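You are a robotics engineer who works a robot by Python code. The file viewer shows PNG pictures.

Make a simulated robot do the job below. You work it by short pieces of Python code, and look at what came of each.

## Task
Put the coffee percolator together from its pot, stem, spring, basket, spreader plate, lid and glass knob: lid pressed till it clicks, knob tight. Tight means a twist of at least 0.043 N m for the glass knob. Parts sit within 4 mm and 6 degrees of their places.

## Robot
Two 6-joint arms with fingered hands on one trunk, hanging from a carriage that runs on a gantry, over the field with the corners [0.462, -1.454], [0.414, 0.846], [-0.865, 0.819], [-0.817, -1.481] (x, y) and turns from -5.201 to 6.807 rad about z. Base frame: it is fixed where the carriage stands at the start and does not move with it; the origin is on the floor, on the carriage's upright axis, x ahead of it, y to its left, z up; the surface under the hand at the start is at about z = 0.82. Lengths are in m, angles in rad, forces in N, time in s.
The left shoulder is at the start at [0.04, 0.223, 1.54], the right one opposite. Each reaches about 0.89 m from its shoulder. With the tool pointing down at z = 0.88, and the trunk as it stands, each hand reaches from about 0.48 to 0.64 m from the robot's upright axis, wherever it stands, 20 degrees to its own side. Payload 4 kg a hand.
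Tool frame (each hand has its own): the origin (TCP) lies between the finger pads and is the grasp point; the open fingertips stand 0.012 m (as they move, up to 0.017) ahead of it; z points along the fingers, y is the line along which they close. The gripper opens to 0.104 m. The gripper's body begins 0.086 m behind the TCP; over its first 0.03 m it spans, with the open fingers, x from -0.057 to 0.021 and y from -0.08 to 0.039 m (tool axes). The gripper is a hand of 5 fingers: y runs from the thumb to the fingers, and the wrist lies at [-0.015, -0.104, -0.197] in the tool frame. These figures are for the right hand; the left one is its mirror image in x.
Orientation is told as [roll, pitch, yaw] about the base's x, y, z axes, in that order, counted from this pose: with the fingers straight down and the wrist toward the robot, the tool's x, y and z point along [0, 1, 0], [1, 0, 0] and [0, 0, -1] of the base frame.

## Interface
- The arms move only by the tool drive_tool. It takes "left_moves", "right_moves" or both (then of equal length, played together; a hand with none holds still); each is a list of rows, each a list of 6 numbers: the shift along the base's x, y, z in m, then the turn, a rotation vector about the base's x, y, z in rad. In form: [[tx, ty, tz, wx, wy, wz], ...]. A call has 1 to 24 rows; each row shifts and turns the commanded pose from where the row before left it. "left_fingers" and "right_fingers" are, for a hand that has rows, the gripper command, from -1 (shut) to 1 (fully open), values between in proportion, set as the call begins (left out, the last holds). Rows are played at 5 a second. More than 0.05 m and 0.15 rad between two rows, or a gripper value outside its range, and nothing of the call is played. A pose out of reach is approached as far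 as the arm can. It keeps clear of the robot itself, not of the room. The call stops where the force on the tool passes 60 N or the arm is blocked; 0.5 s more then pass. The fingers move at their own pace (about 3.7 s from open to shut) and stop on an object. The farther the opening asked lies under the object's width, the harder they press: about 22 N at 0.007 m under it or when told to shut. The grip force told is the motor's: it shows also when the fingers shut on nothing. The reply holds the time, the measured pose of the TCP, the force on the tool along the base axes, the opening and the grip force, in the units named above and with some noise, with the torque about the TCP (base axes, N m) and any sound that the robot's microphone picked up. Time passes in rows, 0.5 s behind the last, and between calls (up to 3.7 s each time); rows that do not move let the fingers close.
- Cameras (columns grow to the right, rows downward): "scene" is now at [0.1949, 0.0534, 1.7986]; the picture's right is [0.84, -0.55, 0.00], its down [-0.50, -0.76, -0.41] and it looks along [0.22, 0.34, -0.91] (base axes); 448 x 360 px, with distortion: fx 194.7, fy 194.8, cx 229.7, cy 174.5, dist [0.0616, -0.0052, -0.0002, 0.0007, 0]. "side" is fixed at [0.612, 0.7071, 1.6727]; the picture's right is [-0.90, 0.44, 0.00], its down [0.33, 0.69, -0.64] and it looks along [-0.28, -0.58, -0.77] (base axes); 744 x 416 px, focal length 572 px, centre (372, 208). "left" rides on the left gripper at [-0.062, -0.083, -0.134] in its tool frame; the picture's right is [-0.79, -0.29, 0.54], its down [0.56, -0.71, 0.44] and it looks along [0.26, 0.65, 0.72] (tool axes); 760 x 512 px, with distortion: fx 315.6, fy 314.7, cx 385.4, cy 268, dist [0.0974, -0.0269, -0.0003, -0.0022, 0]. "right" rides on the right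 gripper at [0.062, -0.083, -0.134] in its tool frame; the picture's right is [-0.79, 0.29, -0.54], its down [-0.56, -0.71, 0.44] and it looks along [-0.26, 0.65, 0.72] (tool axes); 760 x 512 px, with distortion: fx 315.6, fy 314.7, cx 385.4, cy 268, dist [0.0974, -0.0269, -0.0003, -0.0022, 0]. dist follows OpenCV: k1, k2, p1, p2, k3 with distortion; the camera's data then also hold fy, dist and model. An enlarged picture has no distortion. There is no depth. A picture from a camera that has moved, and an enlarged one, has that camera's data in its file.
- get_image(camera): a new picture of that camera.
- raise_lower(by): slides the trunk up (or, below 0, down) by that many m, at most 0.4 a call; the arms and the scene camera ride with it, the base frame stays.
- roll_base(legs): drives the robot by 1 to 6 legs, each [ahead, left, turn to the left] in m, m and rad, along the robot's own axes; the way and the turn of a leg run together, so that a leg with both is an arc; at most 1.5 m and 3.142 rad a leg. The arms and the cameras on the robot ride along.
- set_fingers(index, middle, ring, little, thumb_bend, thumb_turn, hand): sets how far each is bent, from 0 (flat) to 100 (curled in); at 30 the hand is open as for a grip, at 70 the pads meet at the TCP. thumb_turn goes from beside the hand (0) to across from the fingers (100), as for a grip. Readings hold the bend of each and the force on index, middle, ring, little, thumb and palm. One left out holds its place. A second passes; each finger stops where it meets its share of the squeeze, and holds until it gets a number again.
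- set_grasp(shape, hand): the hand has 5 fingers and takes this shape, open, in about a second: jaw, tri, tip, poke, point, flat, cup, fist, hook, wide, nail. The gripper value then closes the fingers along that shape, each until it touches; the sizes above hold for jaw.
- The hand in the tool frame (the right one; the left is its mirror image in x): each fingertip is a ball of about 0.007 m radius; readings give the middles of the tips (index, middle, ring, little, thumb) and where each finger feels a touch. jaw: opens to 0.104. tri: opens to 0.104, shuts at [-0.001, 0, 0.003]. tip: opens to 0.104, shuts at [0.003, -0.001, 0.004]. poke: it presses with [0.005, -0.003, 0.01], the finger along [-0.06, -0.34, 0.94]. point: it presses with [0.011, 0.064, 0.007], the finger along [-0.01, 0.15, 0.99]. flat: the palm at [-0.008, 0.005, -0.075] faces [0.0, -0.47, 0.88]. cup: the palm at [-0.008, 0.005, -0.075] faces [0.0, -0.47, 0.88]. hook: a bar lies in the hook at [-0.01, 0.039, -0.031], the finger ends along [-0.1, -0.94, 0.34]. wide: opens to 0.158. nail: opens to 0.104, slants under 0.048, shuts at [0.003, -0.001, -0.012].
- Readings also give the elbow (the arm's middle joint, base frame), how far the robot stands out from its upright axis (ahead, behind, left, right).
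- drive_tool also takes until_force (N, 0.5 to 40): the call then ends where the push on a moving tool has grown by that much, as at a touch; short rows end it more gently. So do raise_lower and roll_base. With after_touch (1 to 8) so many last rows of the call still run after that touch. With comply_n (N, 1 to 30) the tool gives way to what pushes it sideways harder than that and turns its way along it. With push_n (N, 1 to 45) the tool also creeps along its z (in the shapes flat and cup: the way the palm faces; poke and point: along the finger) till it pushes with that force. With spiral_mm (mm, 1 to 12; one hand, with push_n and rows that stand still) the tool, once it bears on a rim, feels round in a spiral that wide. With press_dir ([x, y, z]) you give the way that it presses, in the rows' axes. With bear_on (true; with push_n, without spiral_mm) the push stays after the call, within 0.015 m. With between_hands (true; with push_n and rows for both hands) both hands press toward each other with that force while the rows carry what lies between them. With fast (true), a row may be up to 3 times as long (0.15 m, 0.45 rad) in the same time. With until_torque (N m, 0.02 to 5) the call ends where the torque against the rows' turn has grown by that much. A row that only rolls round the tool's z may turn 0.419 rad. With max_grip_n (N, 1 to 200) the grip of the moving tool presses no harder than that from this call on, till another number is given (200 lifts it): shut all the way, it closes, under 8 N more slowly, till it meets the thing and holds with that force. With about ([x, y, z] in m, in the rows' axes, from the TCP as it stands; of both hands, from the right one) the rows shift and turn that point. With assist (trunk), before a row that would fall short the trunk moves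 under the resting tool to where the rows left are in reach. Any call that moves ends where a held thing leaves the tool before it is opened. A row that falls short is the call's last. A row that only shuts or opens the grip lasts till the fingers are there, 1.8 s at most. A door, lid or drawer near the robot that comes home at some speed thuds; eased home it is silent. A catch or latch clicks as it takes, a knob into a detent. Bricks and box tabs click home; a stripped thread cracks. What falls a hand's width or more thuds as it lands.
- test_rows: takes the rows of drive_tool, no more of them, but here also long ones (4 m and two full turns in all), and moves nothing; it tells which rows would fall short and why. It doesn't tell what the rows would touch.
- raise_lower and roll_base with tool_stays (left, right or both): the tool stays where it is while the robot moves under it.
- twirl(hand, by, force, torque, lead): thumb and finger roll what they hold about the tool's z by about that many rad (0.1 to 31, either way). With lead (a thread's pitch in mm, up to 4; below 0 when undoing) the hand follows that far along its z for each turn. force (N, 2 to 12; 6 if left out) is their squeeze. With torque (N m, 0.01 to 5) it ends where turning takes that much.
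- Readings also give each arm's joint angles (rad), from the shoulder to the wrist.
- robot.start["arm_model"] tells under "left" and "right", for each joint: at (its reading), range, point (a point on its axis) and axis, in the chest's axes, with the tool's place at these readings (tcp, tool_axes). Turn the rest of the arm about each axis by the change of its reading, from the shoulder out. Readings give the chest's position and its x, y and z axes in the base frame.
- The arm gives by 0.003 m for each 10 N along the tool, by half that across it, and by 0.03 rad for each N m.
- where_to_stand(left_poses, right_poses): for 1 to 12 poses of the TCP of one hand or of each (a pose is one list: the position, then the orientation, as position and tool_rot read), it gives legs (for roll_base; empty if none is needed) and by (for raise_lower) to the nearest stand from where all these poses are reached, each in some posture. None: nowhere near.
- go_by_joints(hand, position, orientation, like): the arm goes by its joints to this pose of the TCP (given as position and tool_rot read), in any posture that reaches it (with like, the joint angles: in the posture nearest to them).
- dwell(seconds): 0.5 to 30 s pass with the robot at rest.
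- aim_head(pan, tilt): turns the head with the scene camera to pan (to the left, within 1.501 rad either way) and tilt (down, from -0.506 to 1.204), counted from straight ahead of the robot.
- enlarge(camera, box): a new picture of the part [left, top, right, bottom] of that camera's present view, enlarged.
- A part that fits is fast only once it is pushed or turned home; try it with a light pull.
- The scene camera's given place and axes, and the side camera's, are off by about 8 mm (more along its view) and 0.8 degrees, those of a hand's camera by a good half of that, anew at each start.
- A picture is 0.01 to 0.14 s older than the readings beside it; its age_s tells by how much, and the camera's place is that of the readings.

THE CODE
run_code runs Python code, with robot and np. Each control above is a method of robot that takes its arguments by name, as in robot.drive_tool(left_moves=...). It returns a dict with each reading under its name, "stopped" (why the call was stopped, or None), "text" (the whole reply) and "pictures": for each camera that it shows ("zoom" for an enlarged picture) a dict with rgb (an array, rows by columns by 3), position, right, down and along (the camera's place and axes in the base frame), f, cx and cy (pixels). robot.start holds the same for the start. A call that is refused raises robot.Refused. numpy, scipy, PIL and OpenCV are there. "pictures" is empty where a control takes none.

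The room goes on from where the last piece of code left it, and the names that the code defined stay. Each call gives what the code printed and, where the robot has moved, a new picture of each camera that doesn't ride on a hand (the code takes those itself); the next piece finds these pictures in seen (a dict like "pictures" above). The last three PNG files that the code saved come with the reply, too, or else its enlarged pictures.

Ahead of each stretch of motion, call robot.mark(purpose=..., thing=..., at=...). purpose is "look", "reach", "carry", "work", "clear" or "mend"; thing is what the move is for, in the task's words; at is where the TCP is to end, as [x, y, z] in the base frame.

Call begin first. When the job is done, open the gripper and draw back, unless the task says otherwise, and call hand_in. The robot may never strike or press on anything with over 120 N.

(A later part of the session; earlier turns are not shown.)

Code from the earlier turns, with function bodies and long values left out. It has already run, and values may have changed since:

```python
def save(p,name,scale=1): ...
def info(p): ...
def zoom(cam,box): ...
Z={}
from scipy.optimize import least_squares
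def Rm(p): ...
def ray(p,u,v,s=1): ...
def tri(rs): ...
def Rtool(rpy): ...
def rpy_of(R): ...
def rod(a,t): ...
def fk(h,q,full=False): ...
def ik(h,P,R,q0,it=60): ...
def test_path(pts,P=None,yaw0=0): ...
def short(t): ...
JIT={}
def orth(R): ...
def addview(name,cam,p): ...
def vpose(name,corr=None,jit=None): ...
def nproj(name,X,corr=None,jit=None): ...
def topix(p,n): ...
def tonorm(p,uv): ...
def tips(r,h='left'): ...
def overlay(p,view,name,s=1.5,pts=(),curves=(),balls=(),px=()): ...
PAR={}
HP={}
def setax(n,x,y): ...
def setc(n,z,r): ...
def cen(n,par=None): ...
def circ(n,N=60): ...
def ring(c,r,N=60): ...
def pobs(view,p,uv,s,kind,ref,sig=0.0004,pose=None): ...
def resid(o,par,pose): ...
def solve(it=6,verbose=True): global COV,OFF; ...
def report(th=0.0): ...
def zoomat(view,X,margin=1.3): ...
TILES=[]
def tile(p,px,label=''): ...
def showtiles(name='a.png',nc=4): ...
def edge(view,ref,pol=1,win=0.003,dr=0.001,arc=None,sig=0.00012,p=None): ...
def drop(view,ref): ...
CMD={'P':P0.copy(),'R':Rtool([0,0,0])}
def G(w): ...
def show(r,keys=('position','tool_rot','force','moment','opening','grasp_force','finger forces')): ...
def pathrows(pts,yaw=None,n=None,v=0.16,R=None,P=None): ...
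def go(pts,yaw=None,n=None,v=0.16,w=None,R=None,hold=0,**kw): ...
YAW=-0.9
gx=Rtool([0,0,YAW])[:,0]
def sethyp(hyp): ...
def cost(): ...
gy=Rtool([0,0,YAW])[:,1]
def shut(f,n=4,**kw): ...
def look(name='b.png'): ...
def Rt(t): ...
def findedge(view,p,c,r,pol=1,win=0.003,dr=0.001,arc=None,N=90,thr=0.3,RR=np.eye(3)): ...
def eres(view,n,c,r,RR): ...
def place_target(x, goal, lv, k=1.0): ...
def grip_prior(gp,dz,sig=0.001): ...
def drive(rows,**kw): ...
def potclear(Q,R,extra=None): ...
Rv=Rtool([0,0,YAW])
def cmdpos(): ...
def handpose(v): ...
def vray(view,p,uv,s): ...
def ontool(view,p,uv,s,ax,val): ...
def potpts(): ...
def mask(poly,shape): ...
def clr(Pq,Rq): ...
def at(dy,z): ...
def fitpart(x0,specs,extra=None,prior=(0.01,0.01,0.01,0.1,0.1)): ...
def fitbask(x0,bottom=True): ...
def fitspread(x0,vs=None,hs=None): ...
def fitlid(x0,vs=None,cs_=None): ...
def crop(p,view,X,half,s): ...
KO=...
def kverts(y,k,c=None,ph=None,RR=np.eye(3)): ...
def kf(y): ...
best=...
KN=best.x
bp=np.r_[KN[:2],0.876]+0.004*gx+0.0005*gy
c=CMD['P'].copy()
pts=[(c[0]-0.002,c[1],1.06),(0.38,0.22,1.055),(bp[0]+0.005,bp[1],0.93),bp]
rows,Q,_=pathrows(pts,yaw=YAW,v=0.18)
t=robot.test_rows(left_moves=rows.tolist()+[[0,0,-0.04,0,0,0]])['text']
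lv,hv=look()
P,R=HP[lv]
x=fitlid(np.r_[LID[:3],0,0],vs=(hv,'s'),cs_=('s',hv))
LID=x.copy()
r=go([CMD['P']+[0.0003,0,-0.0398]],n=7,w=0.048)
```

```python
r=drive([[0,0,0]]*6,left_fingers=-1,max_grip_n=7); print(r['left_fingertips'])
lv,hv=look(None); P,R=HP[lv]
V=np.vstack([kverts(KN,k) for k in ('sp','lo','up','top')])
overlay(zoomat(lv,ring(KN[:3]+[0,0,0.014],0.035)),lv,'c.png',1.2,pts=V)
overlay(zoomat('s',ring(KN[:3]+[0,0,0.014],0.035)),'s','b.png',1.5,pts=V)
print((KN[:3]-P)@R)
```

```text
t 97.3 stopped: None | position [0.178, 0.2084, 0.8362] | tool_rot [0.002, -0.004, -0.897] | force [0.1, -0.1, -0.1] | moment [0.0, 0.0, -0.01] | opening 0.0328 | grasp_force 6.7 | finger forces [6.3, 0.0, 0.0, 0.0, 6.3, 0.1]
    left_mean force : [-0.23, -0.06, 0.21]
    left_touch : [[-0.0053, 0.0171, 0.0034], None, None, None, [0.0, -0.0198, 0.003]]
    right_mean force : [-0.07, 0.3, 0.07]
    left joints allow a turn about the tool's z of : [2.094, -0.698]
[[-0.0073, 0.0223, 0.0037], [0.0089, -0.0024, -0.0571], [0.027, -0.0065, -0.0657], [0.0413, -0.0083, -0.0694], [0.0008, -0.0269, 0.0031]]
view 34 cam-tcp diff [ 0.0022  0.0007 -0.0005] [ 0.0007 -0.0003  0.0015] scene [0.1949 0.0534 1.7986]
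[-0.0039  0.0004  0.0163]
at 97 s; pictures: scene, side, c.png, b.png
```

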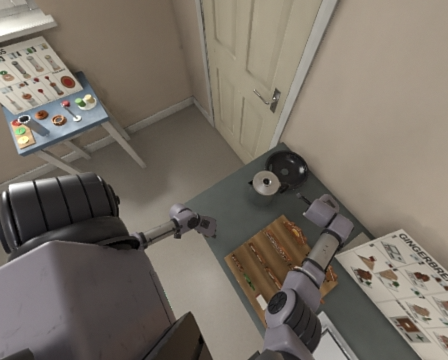

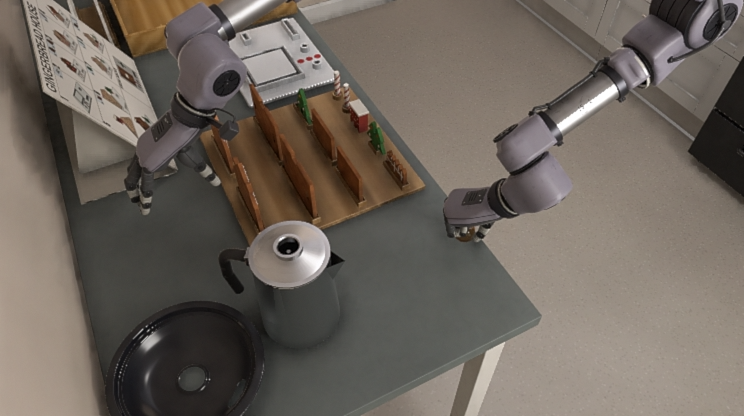

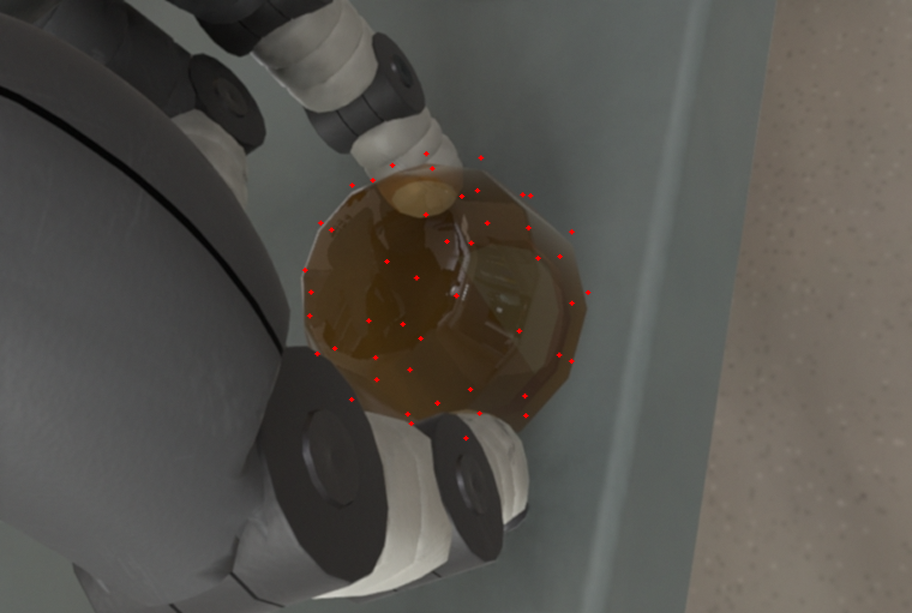

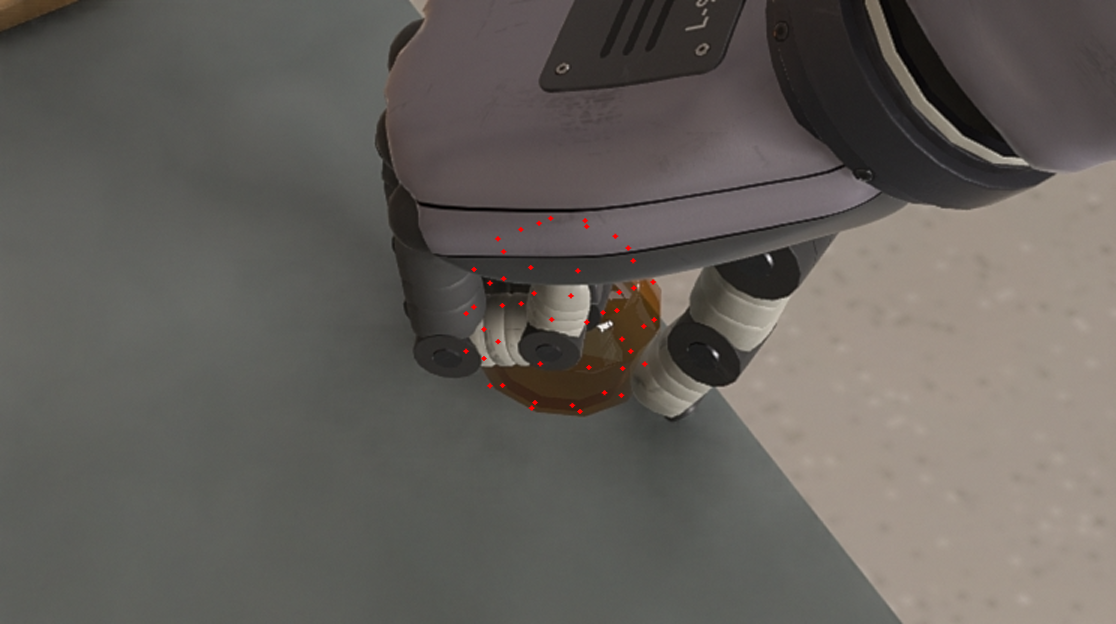

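```python
ko=np.array([-0.003,-0.0012,0.0163]); COL=LID[:3]+[0,0,0.0176]
e=COL+[0,0,0.006]-Rv@ko; c=CMD['P'].copy()
pts=[(c[0]+0.003,c[1],0.885),(0.37,0.22,1.065),(e[0],e[1],1.065),e]
rows,Q,_=pathrows(pts,v=0.15); print(potclear(Q,Rv))
t=robot.test_rows(left_moves=rows.tolist())['text']; assert t.startswith('every'),t
robot.mark(purpose='carry',thing='glass knob',at=[float(e[0]),float(e[1]),1.028])
r=go(pts,v=0.15,hold=1); print(e)
lv,hv=look(None)
setax('lid2',*LID[:2]); setc('lid2.rim',LID[2],0.059)
edge(lv,'lid2.rim',1,0.003,0.0005); edge(hv,'lid2.rim',1,0.002,0.0005); edge('s','lid2.rim',1,0.002,0.0005); TILES.clear(); solve(verbose=False); print(JIT[lv],cen('lid2.rim'))
P,R=handpose(lv); kc=P+R@ko; print(kc,COL)
def kshow(kc,ph,RR=np.eye(3),ks=('sp','lo','up','top')):
    V=np.vstack([kverts(KN,k,kc,ph,RR) for k in ks]); X=ring(kc+[0,0,0.01],0.03)
    Z['kl']=zoomat(lv,X); Z['ks']=crop(zoomat('s',X),'s',kc+[0,0,0.01],150,1); Z['kh']=crop(zoomat(hv,X),hv,kc+[0,0,0.01],45,1)
    overlay(Z['kl'],lv,'a.png',1.5,pts=V); overlay(Z['ks'],'s','b.png',3,pts=V); overlay(Z['kh'],hv,'c.png',8,pts=V)
kshow(kc,KN[3])
```

```text
[197 195 188 173 155 138 119  97  77  63  60  56  52  57  56  51  38  28]
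t 101.3 stopped: None | position [0.5093, 0.2288, 1.0347] | tool_rot [0.003, 0.001, -0.895] | force [1.0, -0.1, 0.0] | moment [0.0, -0.02, -0.05] | opening 0.0334 | grasp_force 6.6 | finger forces [6.6, 0.0, 0.1, 0.1, 6.5, 0.0]
    left_touch : [[-0.007, 0.0171, 0.0046], None, None, None, [-0.0007, -0.0199, 0.0026]]
    left joints allow a turn about the tool's z of : [2.094, -1.047]
[0.5104 0.2288 1.0361]
view 35 cam-tcp diff [0.002  0.0007 0.0005] [ 0.0008 -0.001  -0.003 ] scene [0.1949 0.0534 1.7986]
[-0.0004  0.0004  0.0003 -0.0003 -0.0003  0.0001] [0.5072 0.2278 0.9962]
[0.5068 0.2284 1.0182] [0.5073 0.2278 1.0138]
at 101 s; pictures: scene, side, a.png, b.png, c.png
```

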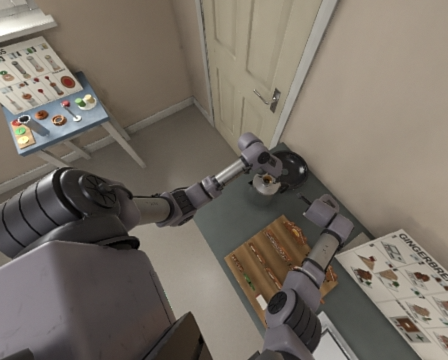

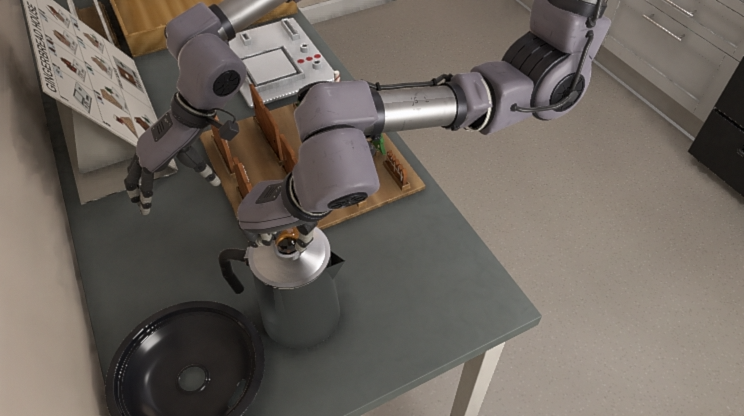

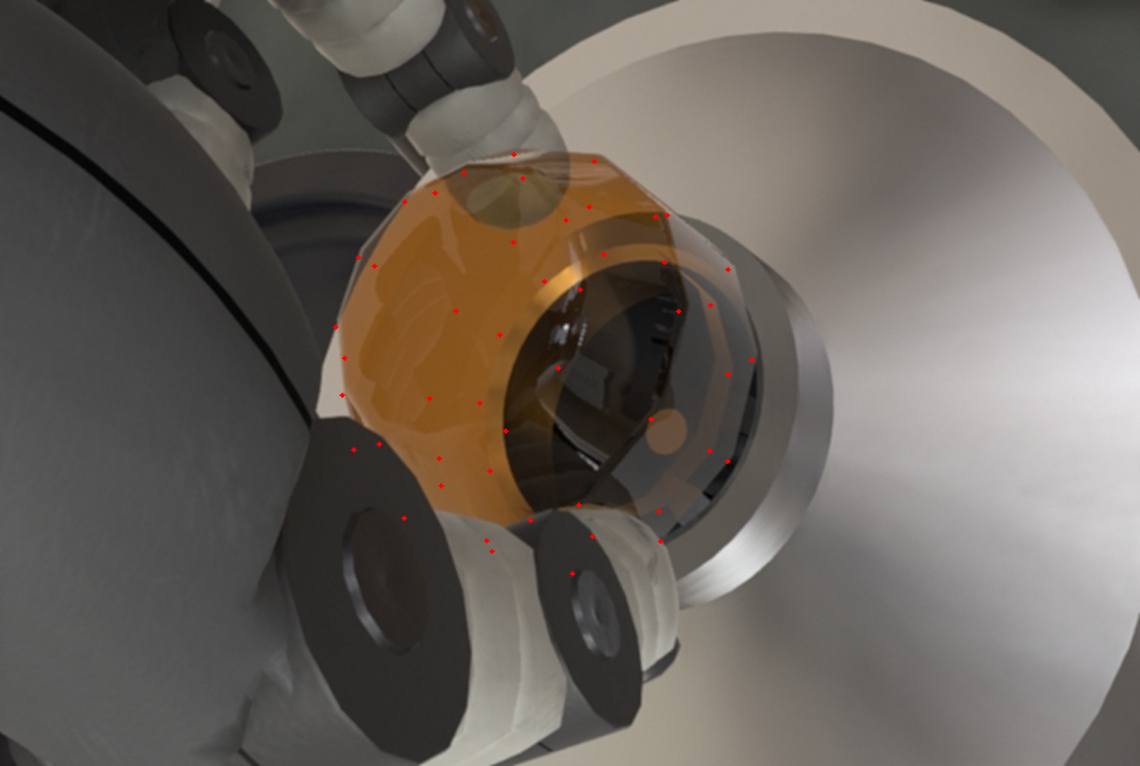

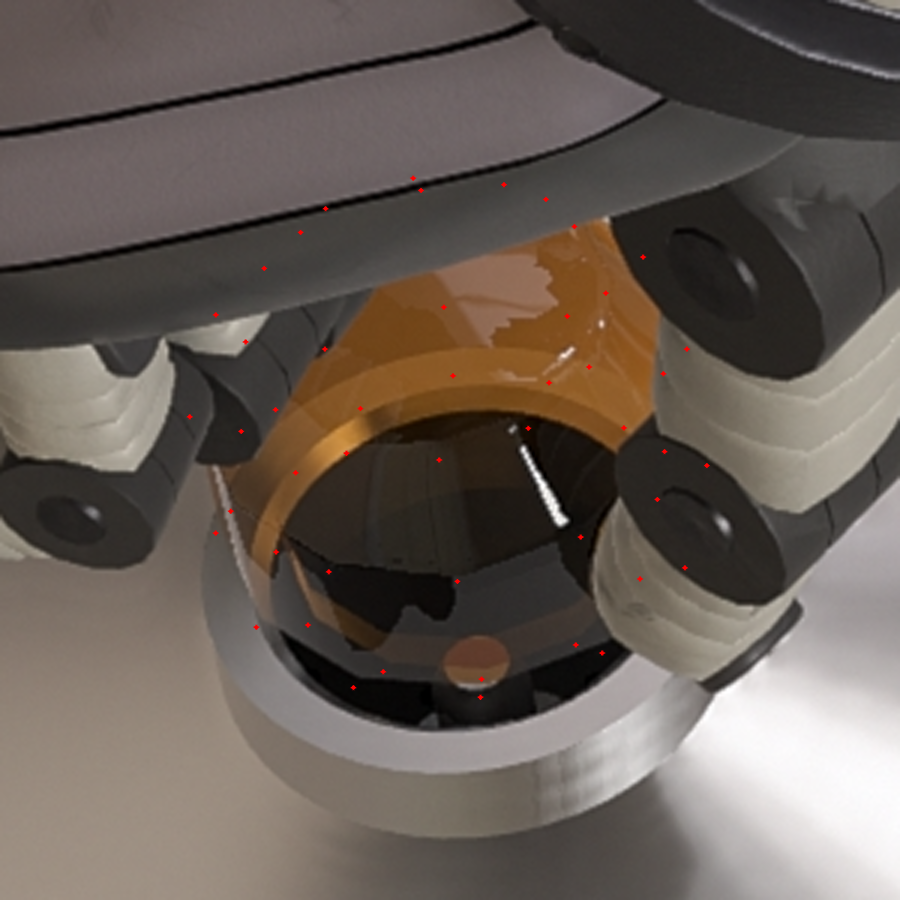

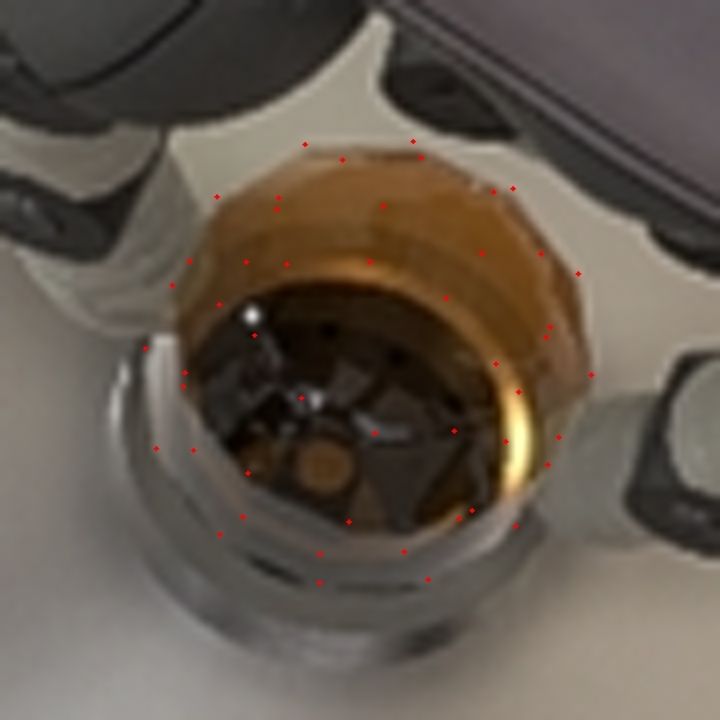

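```python
def kfit(KO,kc,ph,tiltsig=0.1):
    def f(y):
        o=[]
        for v,p,s,k,uv in KO:
            n=nproj(v,kverts(KN,k,y[:3],y[5],Rt(y[3:5]))); dist=np.linalg.norm(vpose(v)[0]-y[:3])
            for m in tonorm(p,np.array(uv)/s): d=n-m; o.append(d[np.linalg.norm(d,axis=1).argmin()]*dist/0.00025)
        return np.concatenate(o+[y[3:5]/tiltsig])
    s=min((least_squares(f,[*kc,0,0,ph+d],x_scale=[1e-3]*3+[0.05]*3) for d in (-0.2,-0.1,0,0.1,0.2)),key=lambda s:s.cost)
    print('knob',s.x,'+-',np.round(1000*np.sqrt(np.diag(np.linalg.inv(s.jac.T@s.jac))),1),'rms',np.std(s.fun)*0.25); return s.x
y=kfit([(lv,Z['kl'],1.5,'up',[(600,155),(668,210),(688,307),(662,410)]),(lv,Z['kl'],1.5,'lo',[(733,266),(757,352),(731,455)]),(lv,Z['kl'],1.5,'top',[(407,203),(361,258),(340,322)]),('s',Z['ks'],3,'lo',[(262,620),(358,678),(480,688),(605,644)]),(hv,Z['kh'],8,'up',[(306,152),(415,148),(578,278),(592,378)])],kc,KN[3])
ko=(y[:3]-P)@R; print(ko); d=COL[:2]-y[:2]; print(d)
assert np.linalg.norm(d)<0.0015 and np.linalg.norm(y[3:5])<0.05
r=drive([[d[0]*0.7,d[1]*0.7,-0.001]]+[[0,0,-0.0015]]*8,until_force=4)
lv,hv=look(None); edge(lv,'lid2.rim',1,0.003,0.0005); TILES.clear(); solve(verbose=False)
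P,R=handpose(lv); kc=P+R@ko; print(kc,COL); kshow(kc,y[5])
```

```text
knob [ 0.5066  0.2278  1.0182  0.0014 -0.0195  0.2507] +- [0.1 0.1 0.1 7.8 7.4 4.7] rms 0.23666087790352672
[-0.0035 -0.0009  0.0163]
[0.0007 0.    ]
t 103.1 stopped: stopped in row 7 (left hand): the force on the tool changed by as much as was asked; the commanded pose now lies on the row's line, as far along as the tool got | position [0.5116, 0.2288, 1.0293] | tool_rot [0.004, -0.001, -0.899] | force [0.1, 0.1, 2.0] | moment [-0.02, -0.02, 0.01] | opening 0.0335 | grasp_force 7.3 | finger forces [6.7, 0.1, 0.0, 0.0, 6.9, 0.0]
    left_touch : [[-0.0069, 0.0171, 0.0037], None, None, None, [-0.0014, -0.0202, 0.0025]]
    left joints allow a turn about the tool's z of : [2.094, -1.047]
    stopped in row 7 (left hand) : the force on the tool changed by as much as was asked; the commanded pose now lies on the row's line, as far along as the tool got
view 36 cam-tcp diff [0.0012 0.0006 0.0001] [-0.0005  0.0015  0.0022] scene [0.1949 0.0534 1.7985]
[0.5078 0.2274 1.0129] [0.5073 0.2278 1.0138]
at 103 s; pictures: scene, side, a.png, b.png, c.png
```

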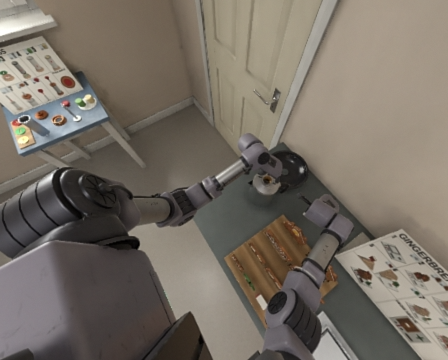

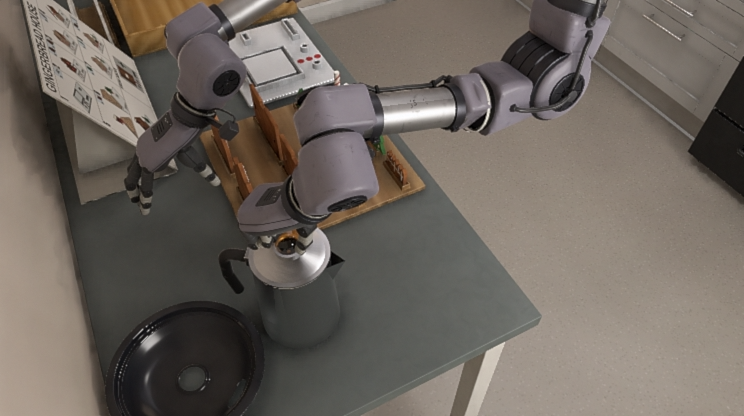

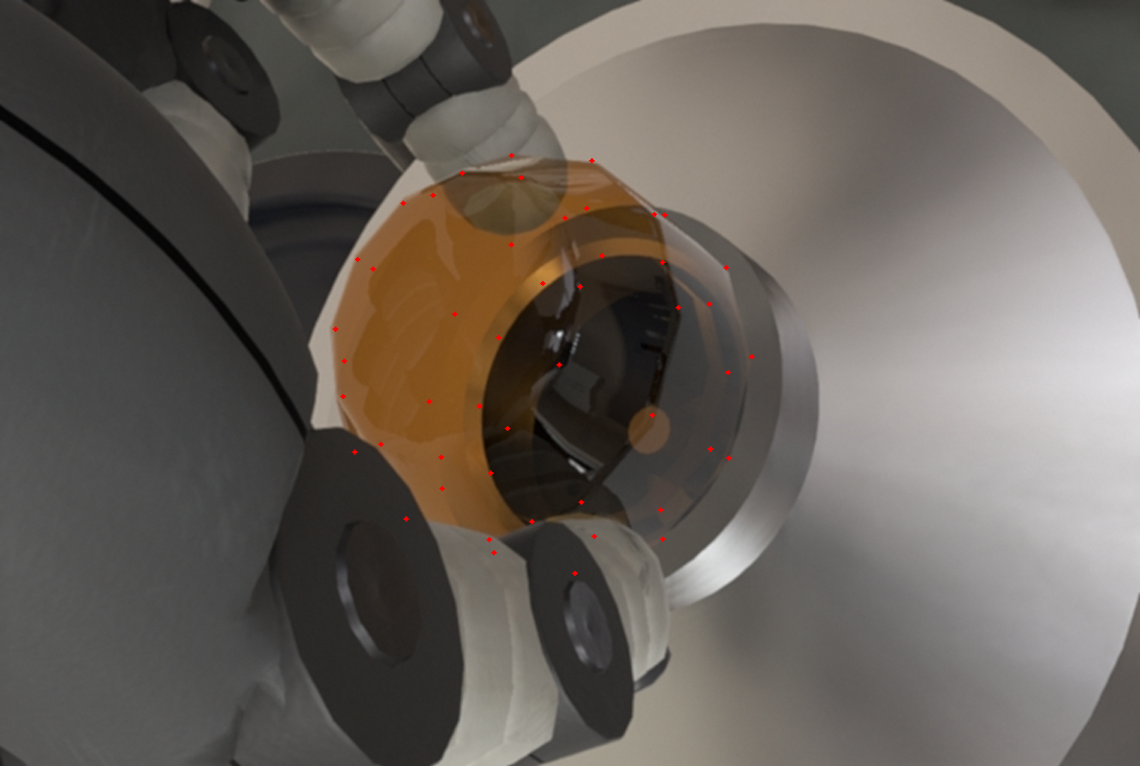

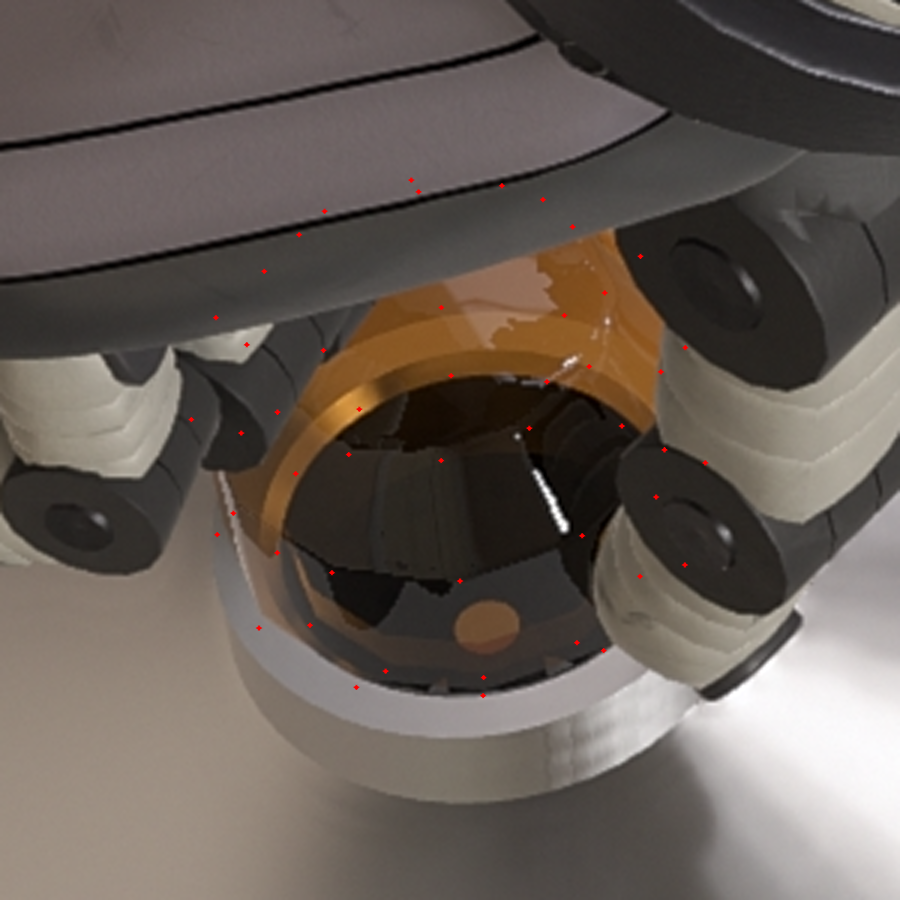

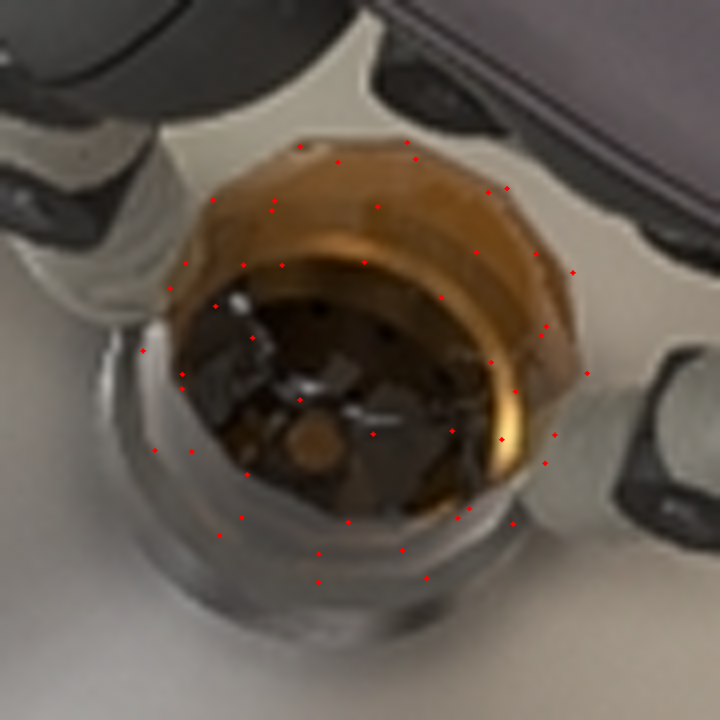

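```python
robot.mark(purpose='work',thing='glass knob',at=[float(CMD['P'][0]),float(CMD['P'][1]),1.026])
r=robot.twirl(hand='left',by=3.0,force=6,torque=0.07,lead=2.5); show(r); print(r['text'][-900:]); print(r['left_fingertips'])
lv,hv=look(None); P,R=HP[lv]
x=fitlid(np.r_[LID[:3],0,0]); TILES.clear()
kshow(np.r_[x[:2],1.013],y[5],ks=('lo','up'))
```

```text
t 117.2 stopped: None | position [0.5073, 0.2288, 1.0291] | tool_rot [0.004, 0.002, -1.802] | force [0.1, 0.8, 0.3] | moment [0.0, 0.0, 0.01] | opening 0.0422 | grasp_force 0.0 | finger forces [0.0, 0.0, 0.0, 0.0, 0.5, 0.0]
    left_mean force : [-0.67, 0.38, -0.33]
    left_touch : [None, None, None, None, [-0.0005, -0.0233, 0.0044]]
    right_mean force : [0.17, 0.03, 0.01]
    fingers rolled : 3.002
    strokes : 3
position: [0.6218, 0.0251, 0.9817]
right_tool_rot: [0.0, 0.0, 0.001]
right_force: [0.2, 0.1, 0.0]
right_mean force: [0.17, 0.03, 0.01]
right_moment: [0.03, 0.02, -0.02]
right_opening: 0.1038
right_grasp_force: 0.1
right_shape: jaw
right_bend: [30.0, 30.0, 30.0, 30.0, 30.0, 98.0]
right_finger forces: [0.0, 0.1, 0.1, 0.1, 0.1, 0.0]
right_fingertips: [[0.0109, 0.058, 0.0031], [-0.0103, 0.059, 0.0039], [-0.0308, 0.0589, -0.0004], [-0.0552, 0.055, -0.0183], [-0.0006, -0.0588, 0.0017]]
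right_joint angles: [0.583, -0.3, 0.0, 0.754, 2.688, 0.74, -2.817]
right_elbow: [0.2468, -0.1219, 1.2813]
trunk travel left (down, up): [-0.793, 0.007]
robot x, y, heading: [-0.0036, -0.0009, 0.001]
stands out: [0.698, 0.094, 0.38, 0.292]
chest position: [0.0006, -0.0002, 1.5411]
chest axes: [[1.0, 0.0, 0.0], [0.0, 1.0, 0.0001], [0.0, -0.0001, 1.0]]
head pan, tilt: [0.991, 1.152]
fingers rolled: 3.002
strokes: 3
[[-0.0071, 0.0281, 0.0049], [0.0091, -0.0043, -0.0475], [0.0263, -0.0075, -0.0557], [0.0426, -0.0103, -0.0622], [-0.0004, -0.0306, 0.0034]]
view 37 cam-tcp diff [0.0016 0.0018 0.0015] [-0.0027  0.0019 -0.0009] scene [0.1949 0.0534 1.7986]
fit [0.5081 0.2284 0.999  0.1628 0.0104] +- [0.2 0.5 0.8 7.8 9.2] rms [0.5, 1.0, 0.24]
at 117 s; pictures: scene, side, a.png, b.png, c.png
```

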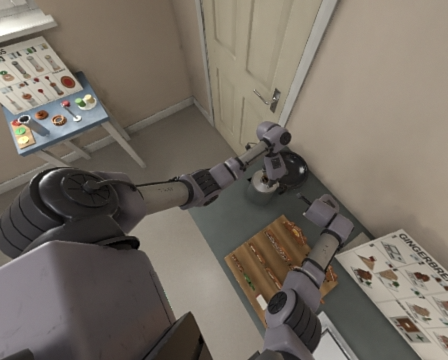

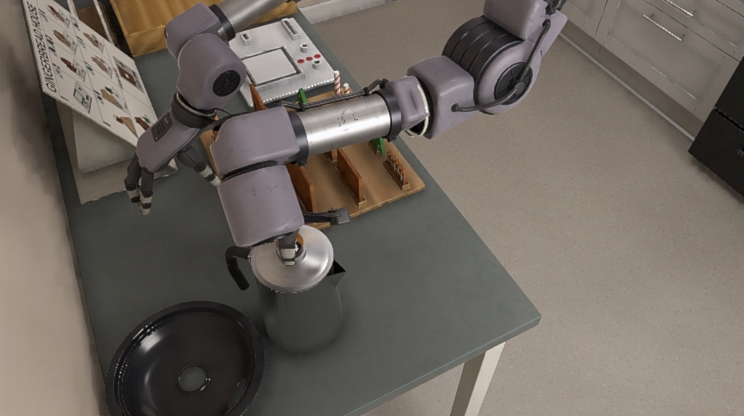

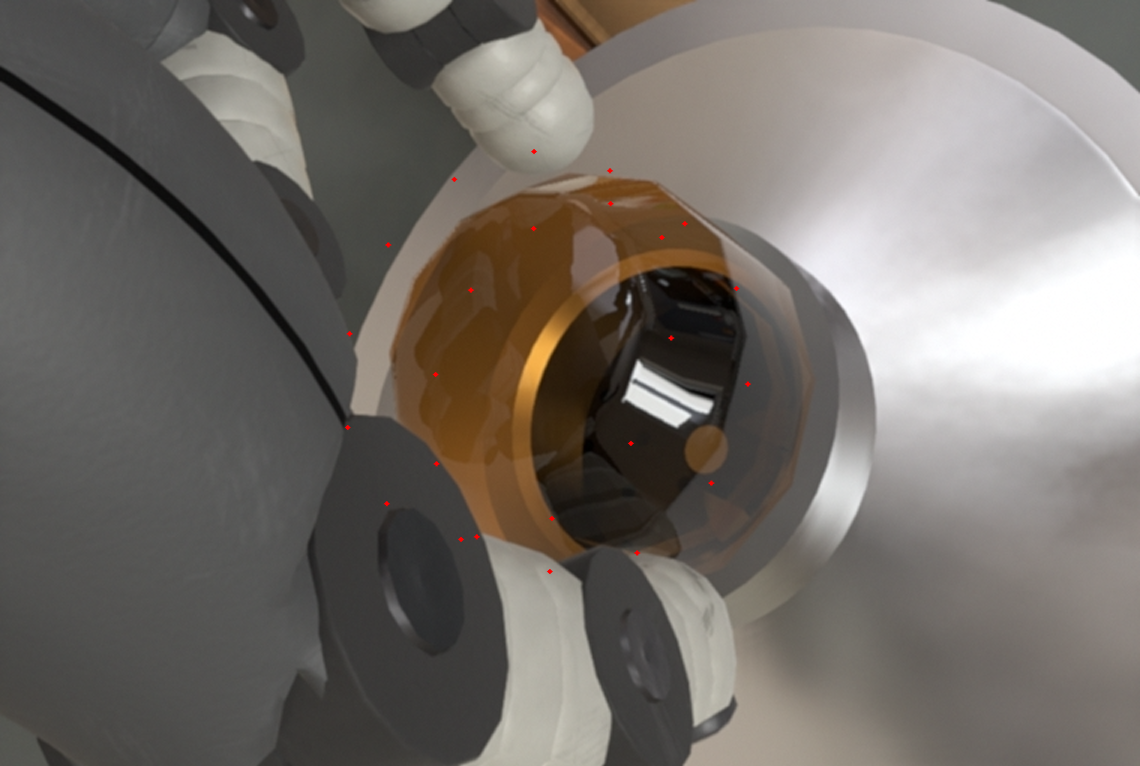

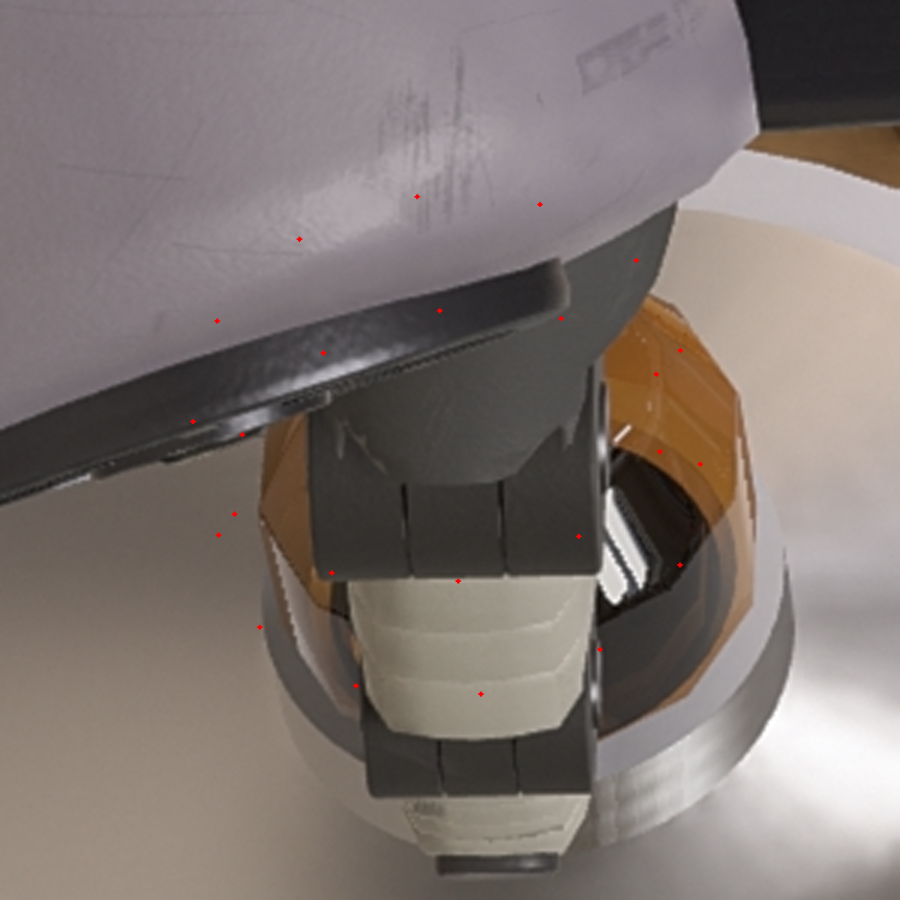

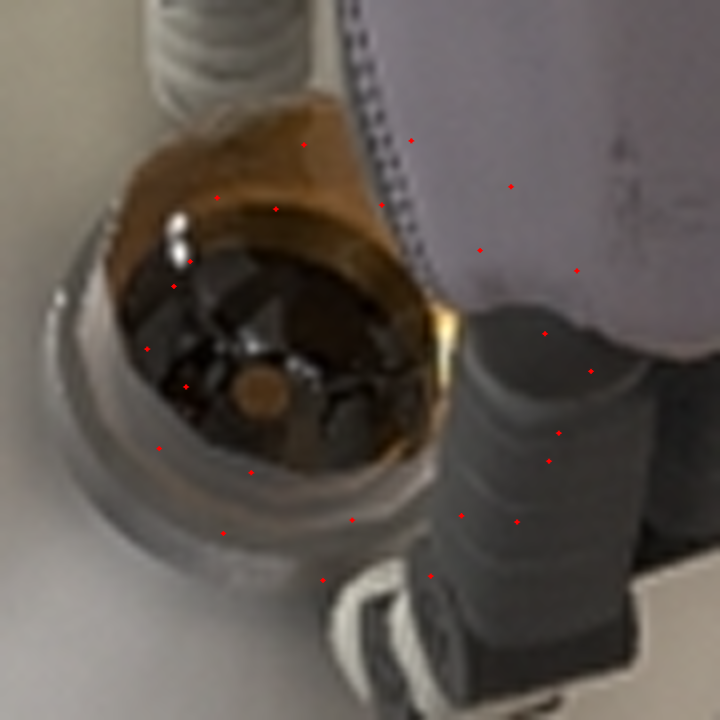

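```python
x=fitpart(np.r_[0.505,0.234,0.9962,0,0],[(v,0,0.059,1,0.008,None) for v in (lv,hv,'s')]+[(v,0.0176,0.021,0,0.006,(-80,80)) for v in (lv,)]); showtiles('d.png')
print('lid in tool',(x[:3]-P)@R)
X=ring(x[:3],0.1); Z['ps']=zoomat('s',X,1.1); Z['pl']=zoomat(lv,X,1.1)
overlay(Z['ps'],'s','e.png',1.5,pts=[PAR['spout']]); overlay(Z['pl'],lv,'f.png',1.5,pts=[PAR['spout']])
y2=kfit([(lv,Z['kl'],1.5,'up',[(660,184),(724,237),(745,332),(720,438),(657,520)]),(lv,Z['kl'],1.5,'lo',[(790,292),(812,380),(790,485)]),('s',Z['ks'],3,'up',[(742,398),(672,308),(260,518),(682,570)]),('s',Z['ks'],3,'lo',[(752,600),(688,693)])],np.r_[x[:2],1.012],0.25+0.26)
```

```text
fit [ 0.5048  0.2356  0.9945 -0.0878 -0.0447] +- [0.1 0.2 0.4 9.9 7.8] rms [0.84, 1.51, 0.83, 0.22]
lid in tool [-0.0041 -0.0059  0.0346]
knob [ 0.5058  0.2333  1.0083  0.0222 -0.0417  0.4242] +- [0.2 0.3 0.4 8.6 8.2 6.5] rms 0.37011524784458816
at 117 s; pictures: d.png, e.png, f.png
```

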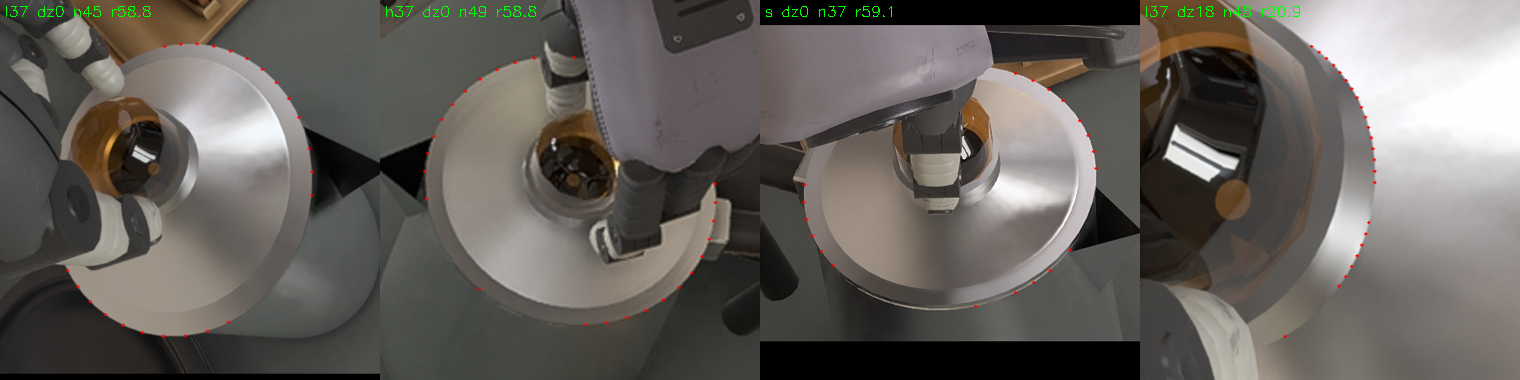

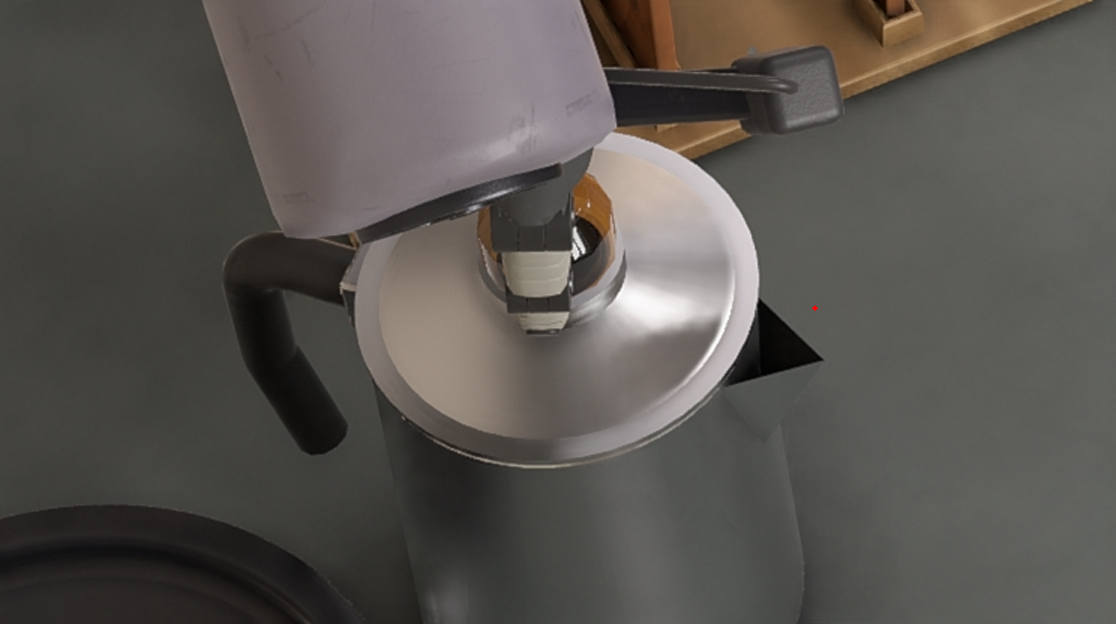

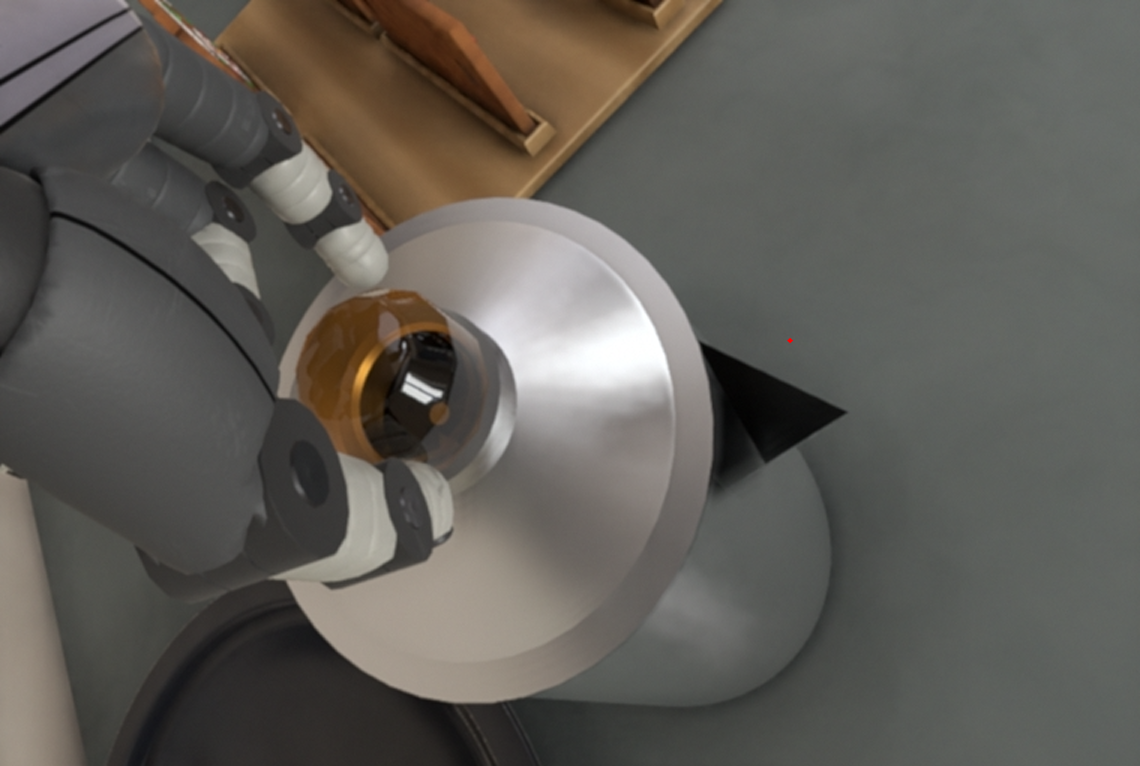

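```python
x=fitpart(np.r_[0.5048,0.2345,0.9962,0,0],[(v,0,0.059,1,0.003,(50,310)) for v in (lv,hv,'s')]+[(lv,0,0.059,0,0.001,(-50,50)),(lv,0.0176-0.0088,0.021,0,0.001,(-70,70))]); showtiles('d.png')
print('lid in tool',(x[:3]-P)@R)
S,err=tri([vray('s',Z['ps'],(823,360),1.5),vray(lv,Z['pl'],(847,412),1.5)]); print(S,err)
a0=np.arctan2(*(PAR['spout'][:2]-PAR['pot'])[::-1]); a1=np.arctan2(*(S[:2]-x[:2])[::-1]); print('pot turned',np.degrees(a1-a0),np.linalg.norm(S[:2]-x[:2]),np.linalg.norm(PAR['spout'][:2]-PAR['pot']))
KO37=[(lv,Z['kl'],1.5,'up',[(660,184),(724,237),(745,332),(720,438),(657,520)]),(lv,Z['kl'],1.5,'lo',[(790,292),(812,380),(790,485)]),('s',Z['ks'],3,'up',[(742,398),(672,308),(260,518)]),('s',Z['ks'],3,'lo',[(752,600),(688,693)])]
y2=kfit(KO37,np.r_[x[:2],1.011],0.42)
kshow(y2[:3],y2[5],Rt(y2[3:5]))
```

```text
fit [ 0.5049  0.2351  0.9963  0.0084 -0.0106] +- [0.1 0.2 0.3 6.3 8.2] rms [0.45, 0.65, 0.87, 0.29, 0.07]
lid in tool [-0.0039 -0.0055  0.0328]
[0.4438 0.2881 0.9873] [np.float64(0.5), np.float64(0.5)]
pot turned -7.048310720598406 0.08090405600969901 0.08170330464151056
knob [ 0.5056  0.2326  1.0075  0.0156 -0.0261  0.4098] +- [0.2 0.3 0.4 9.5 9.4 7.7] rms 0.3402731521916132
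at 117 s; pictures: a.png, b.png, c.png
```

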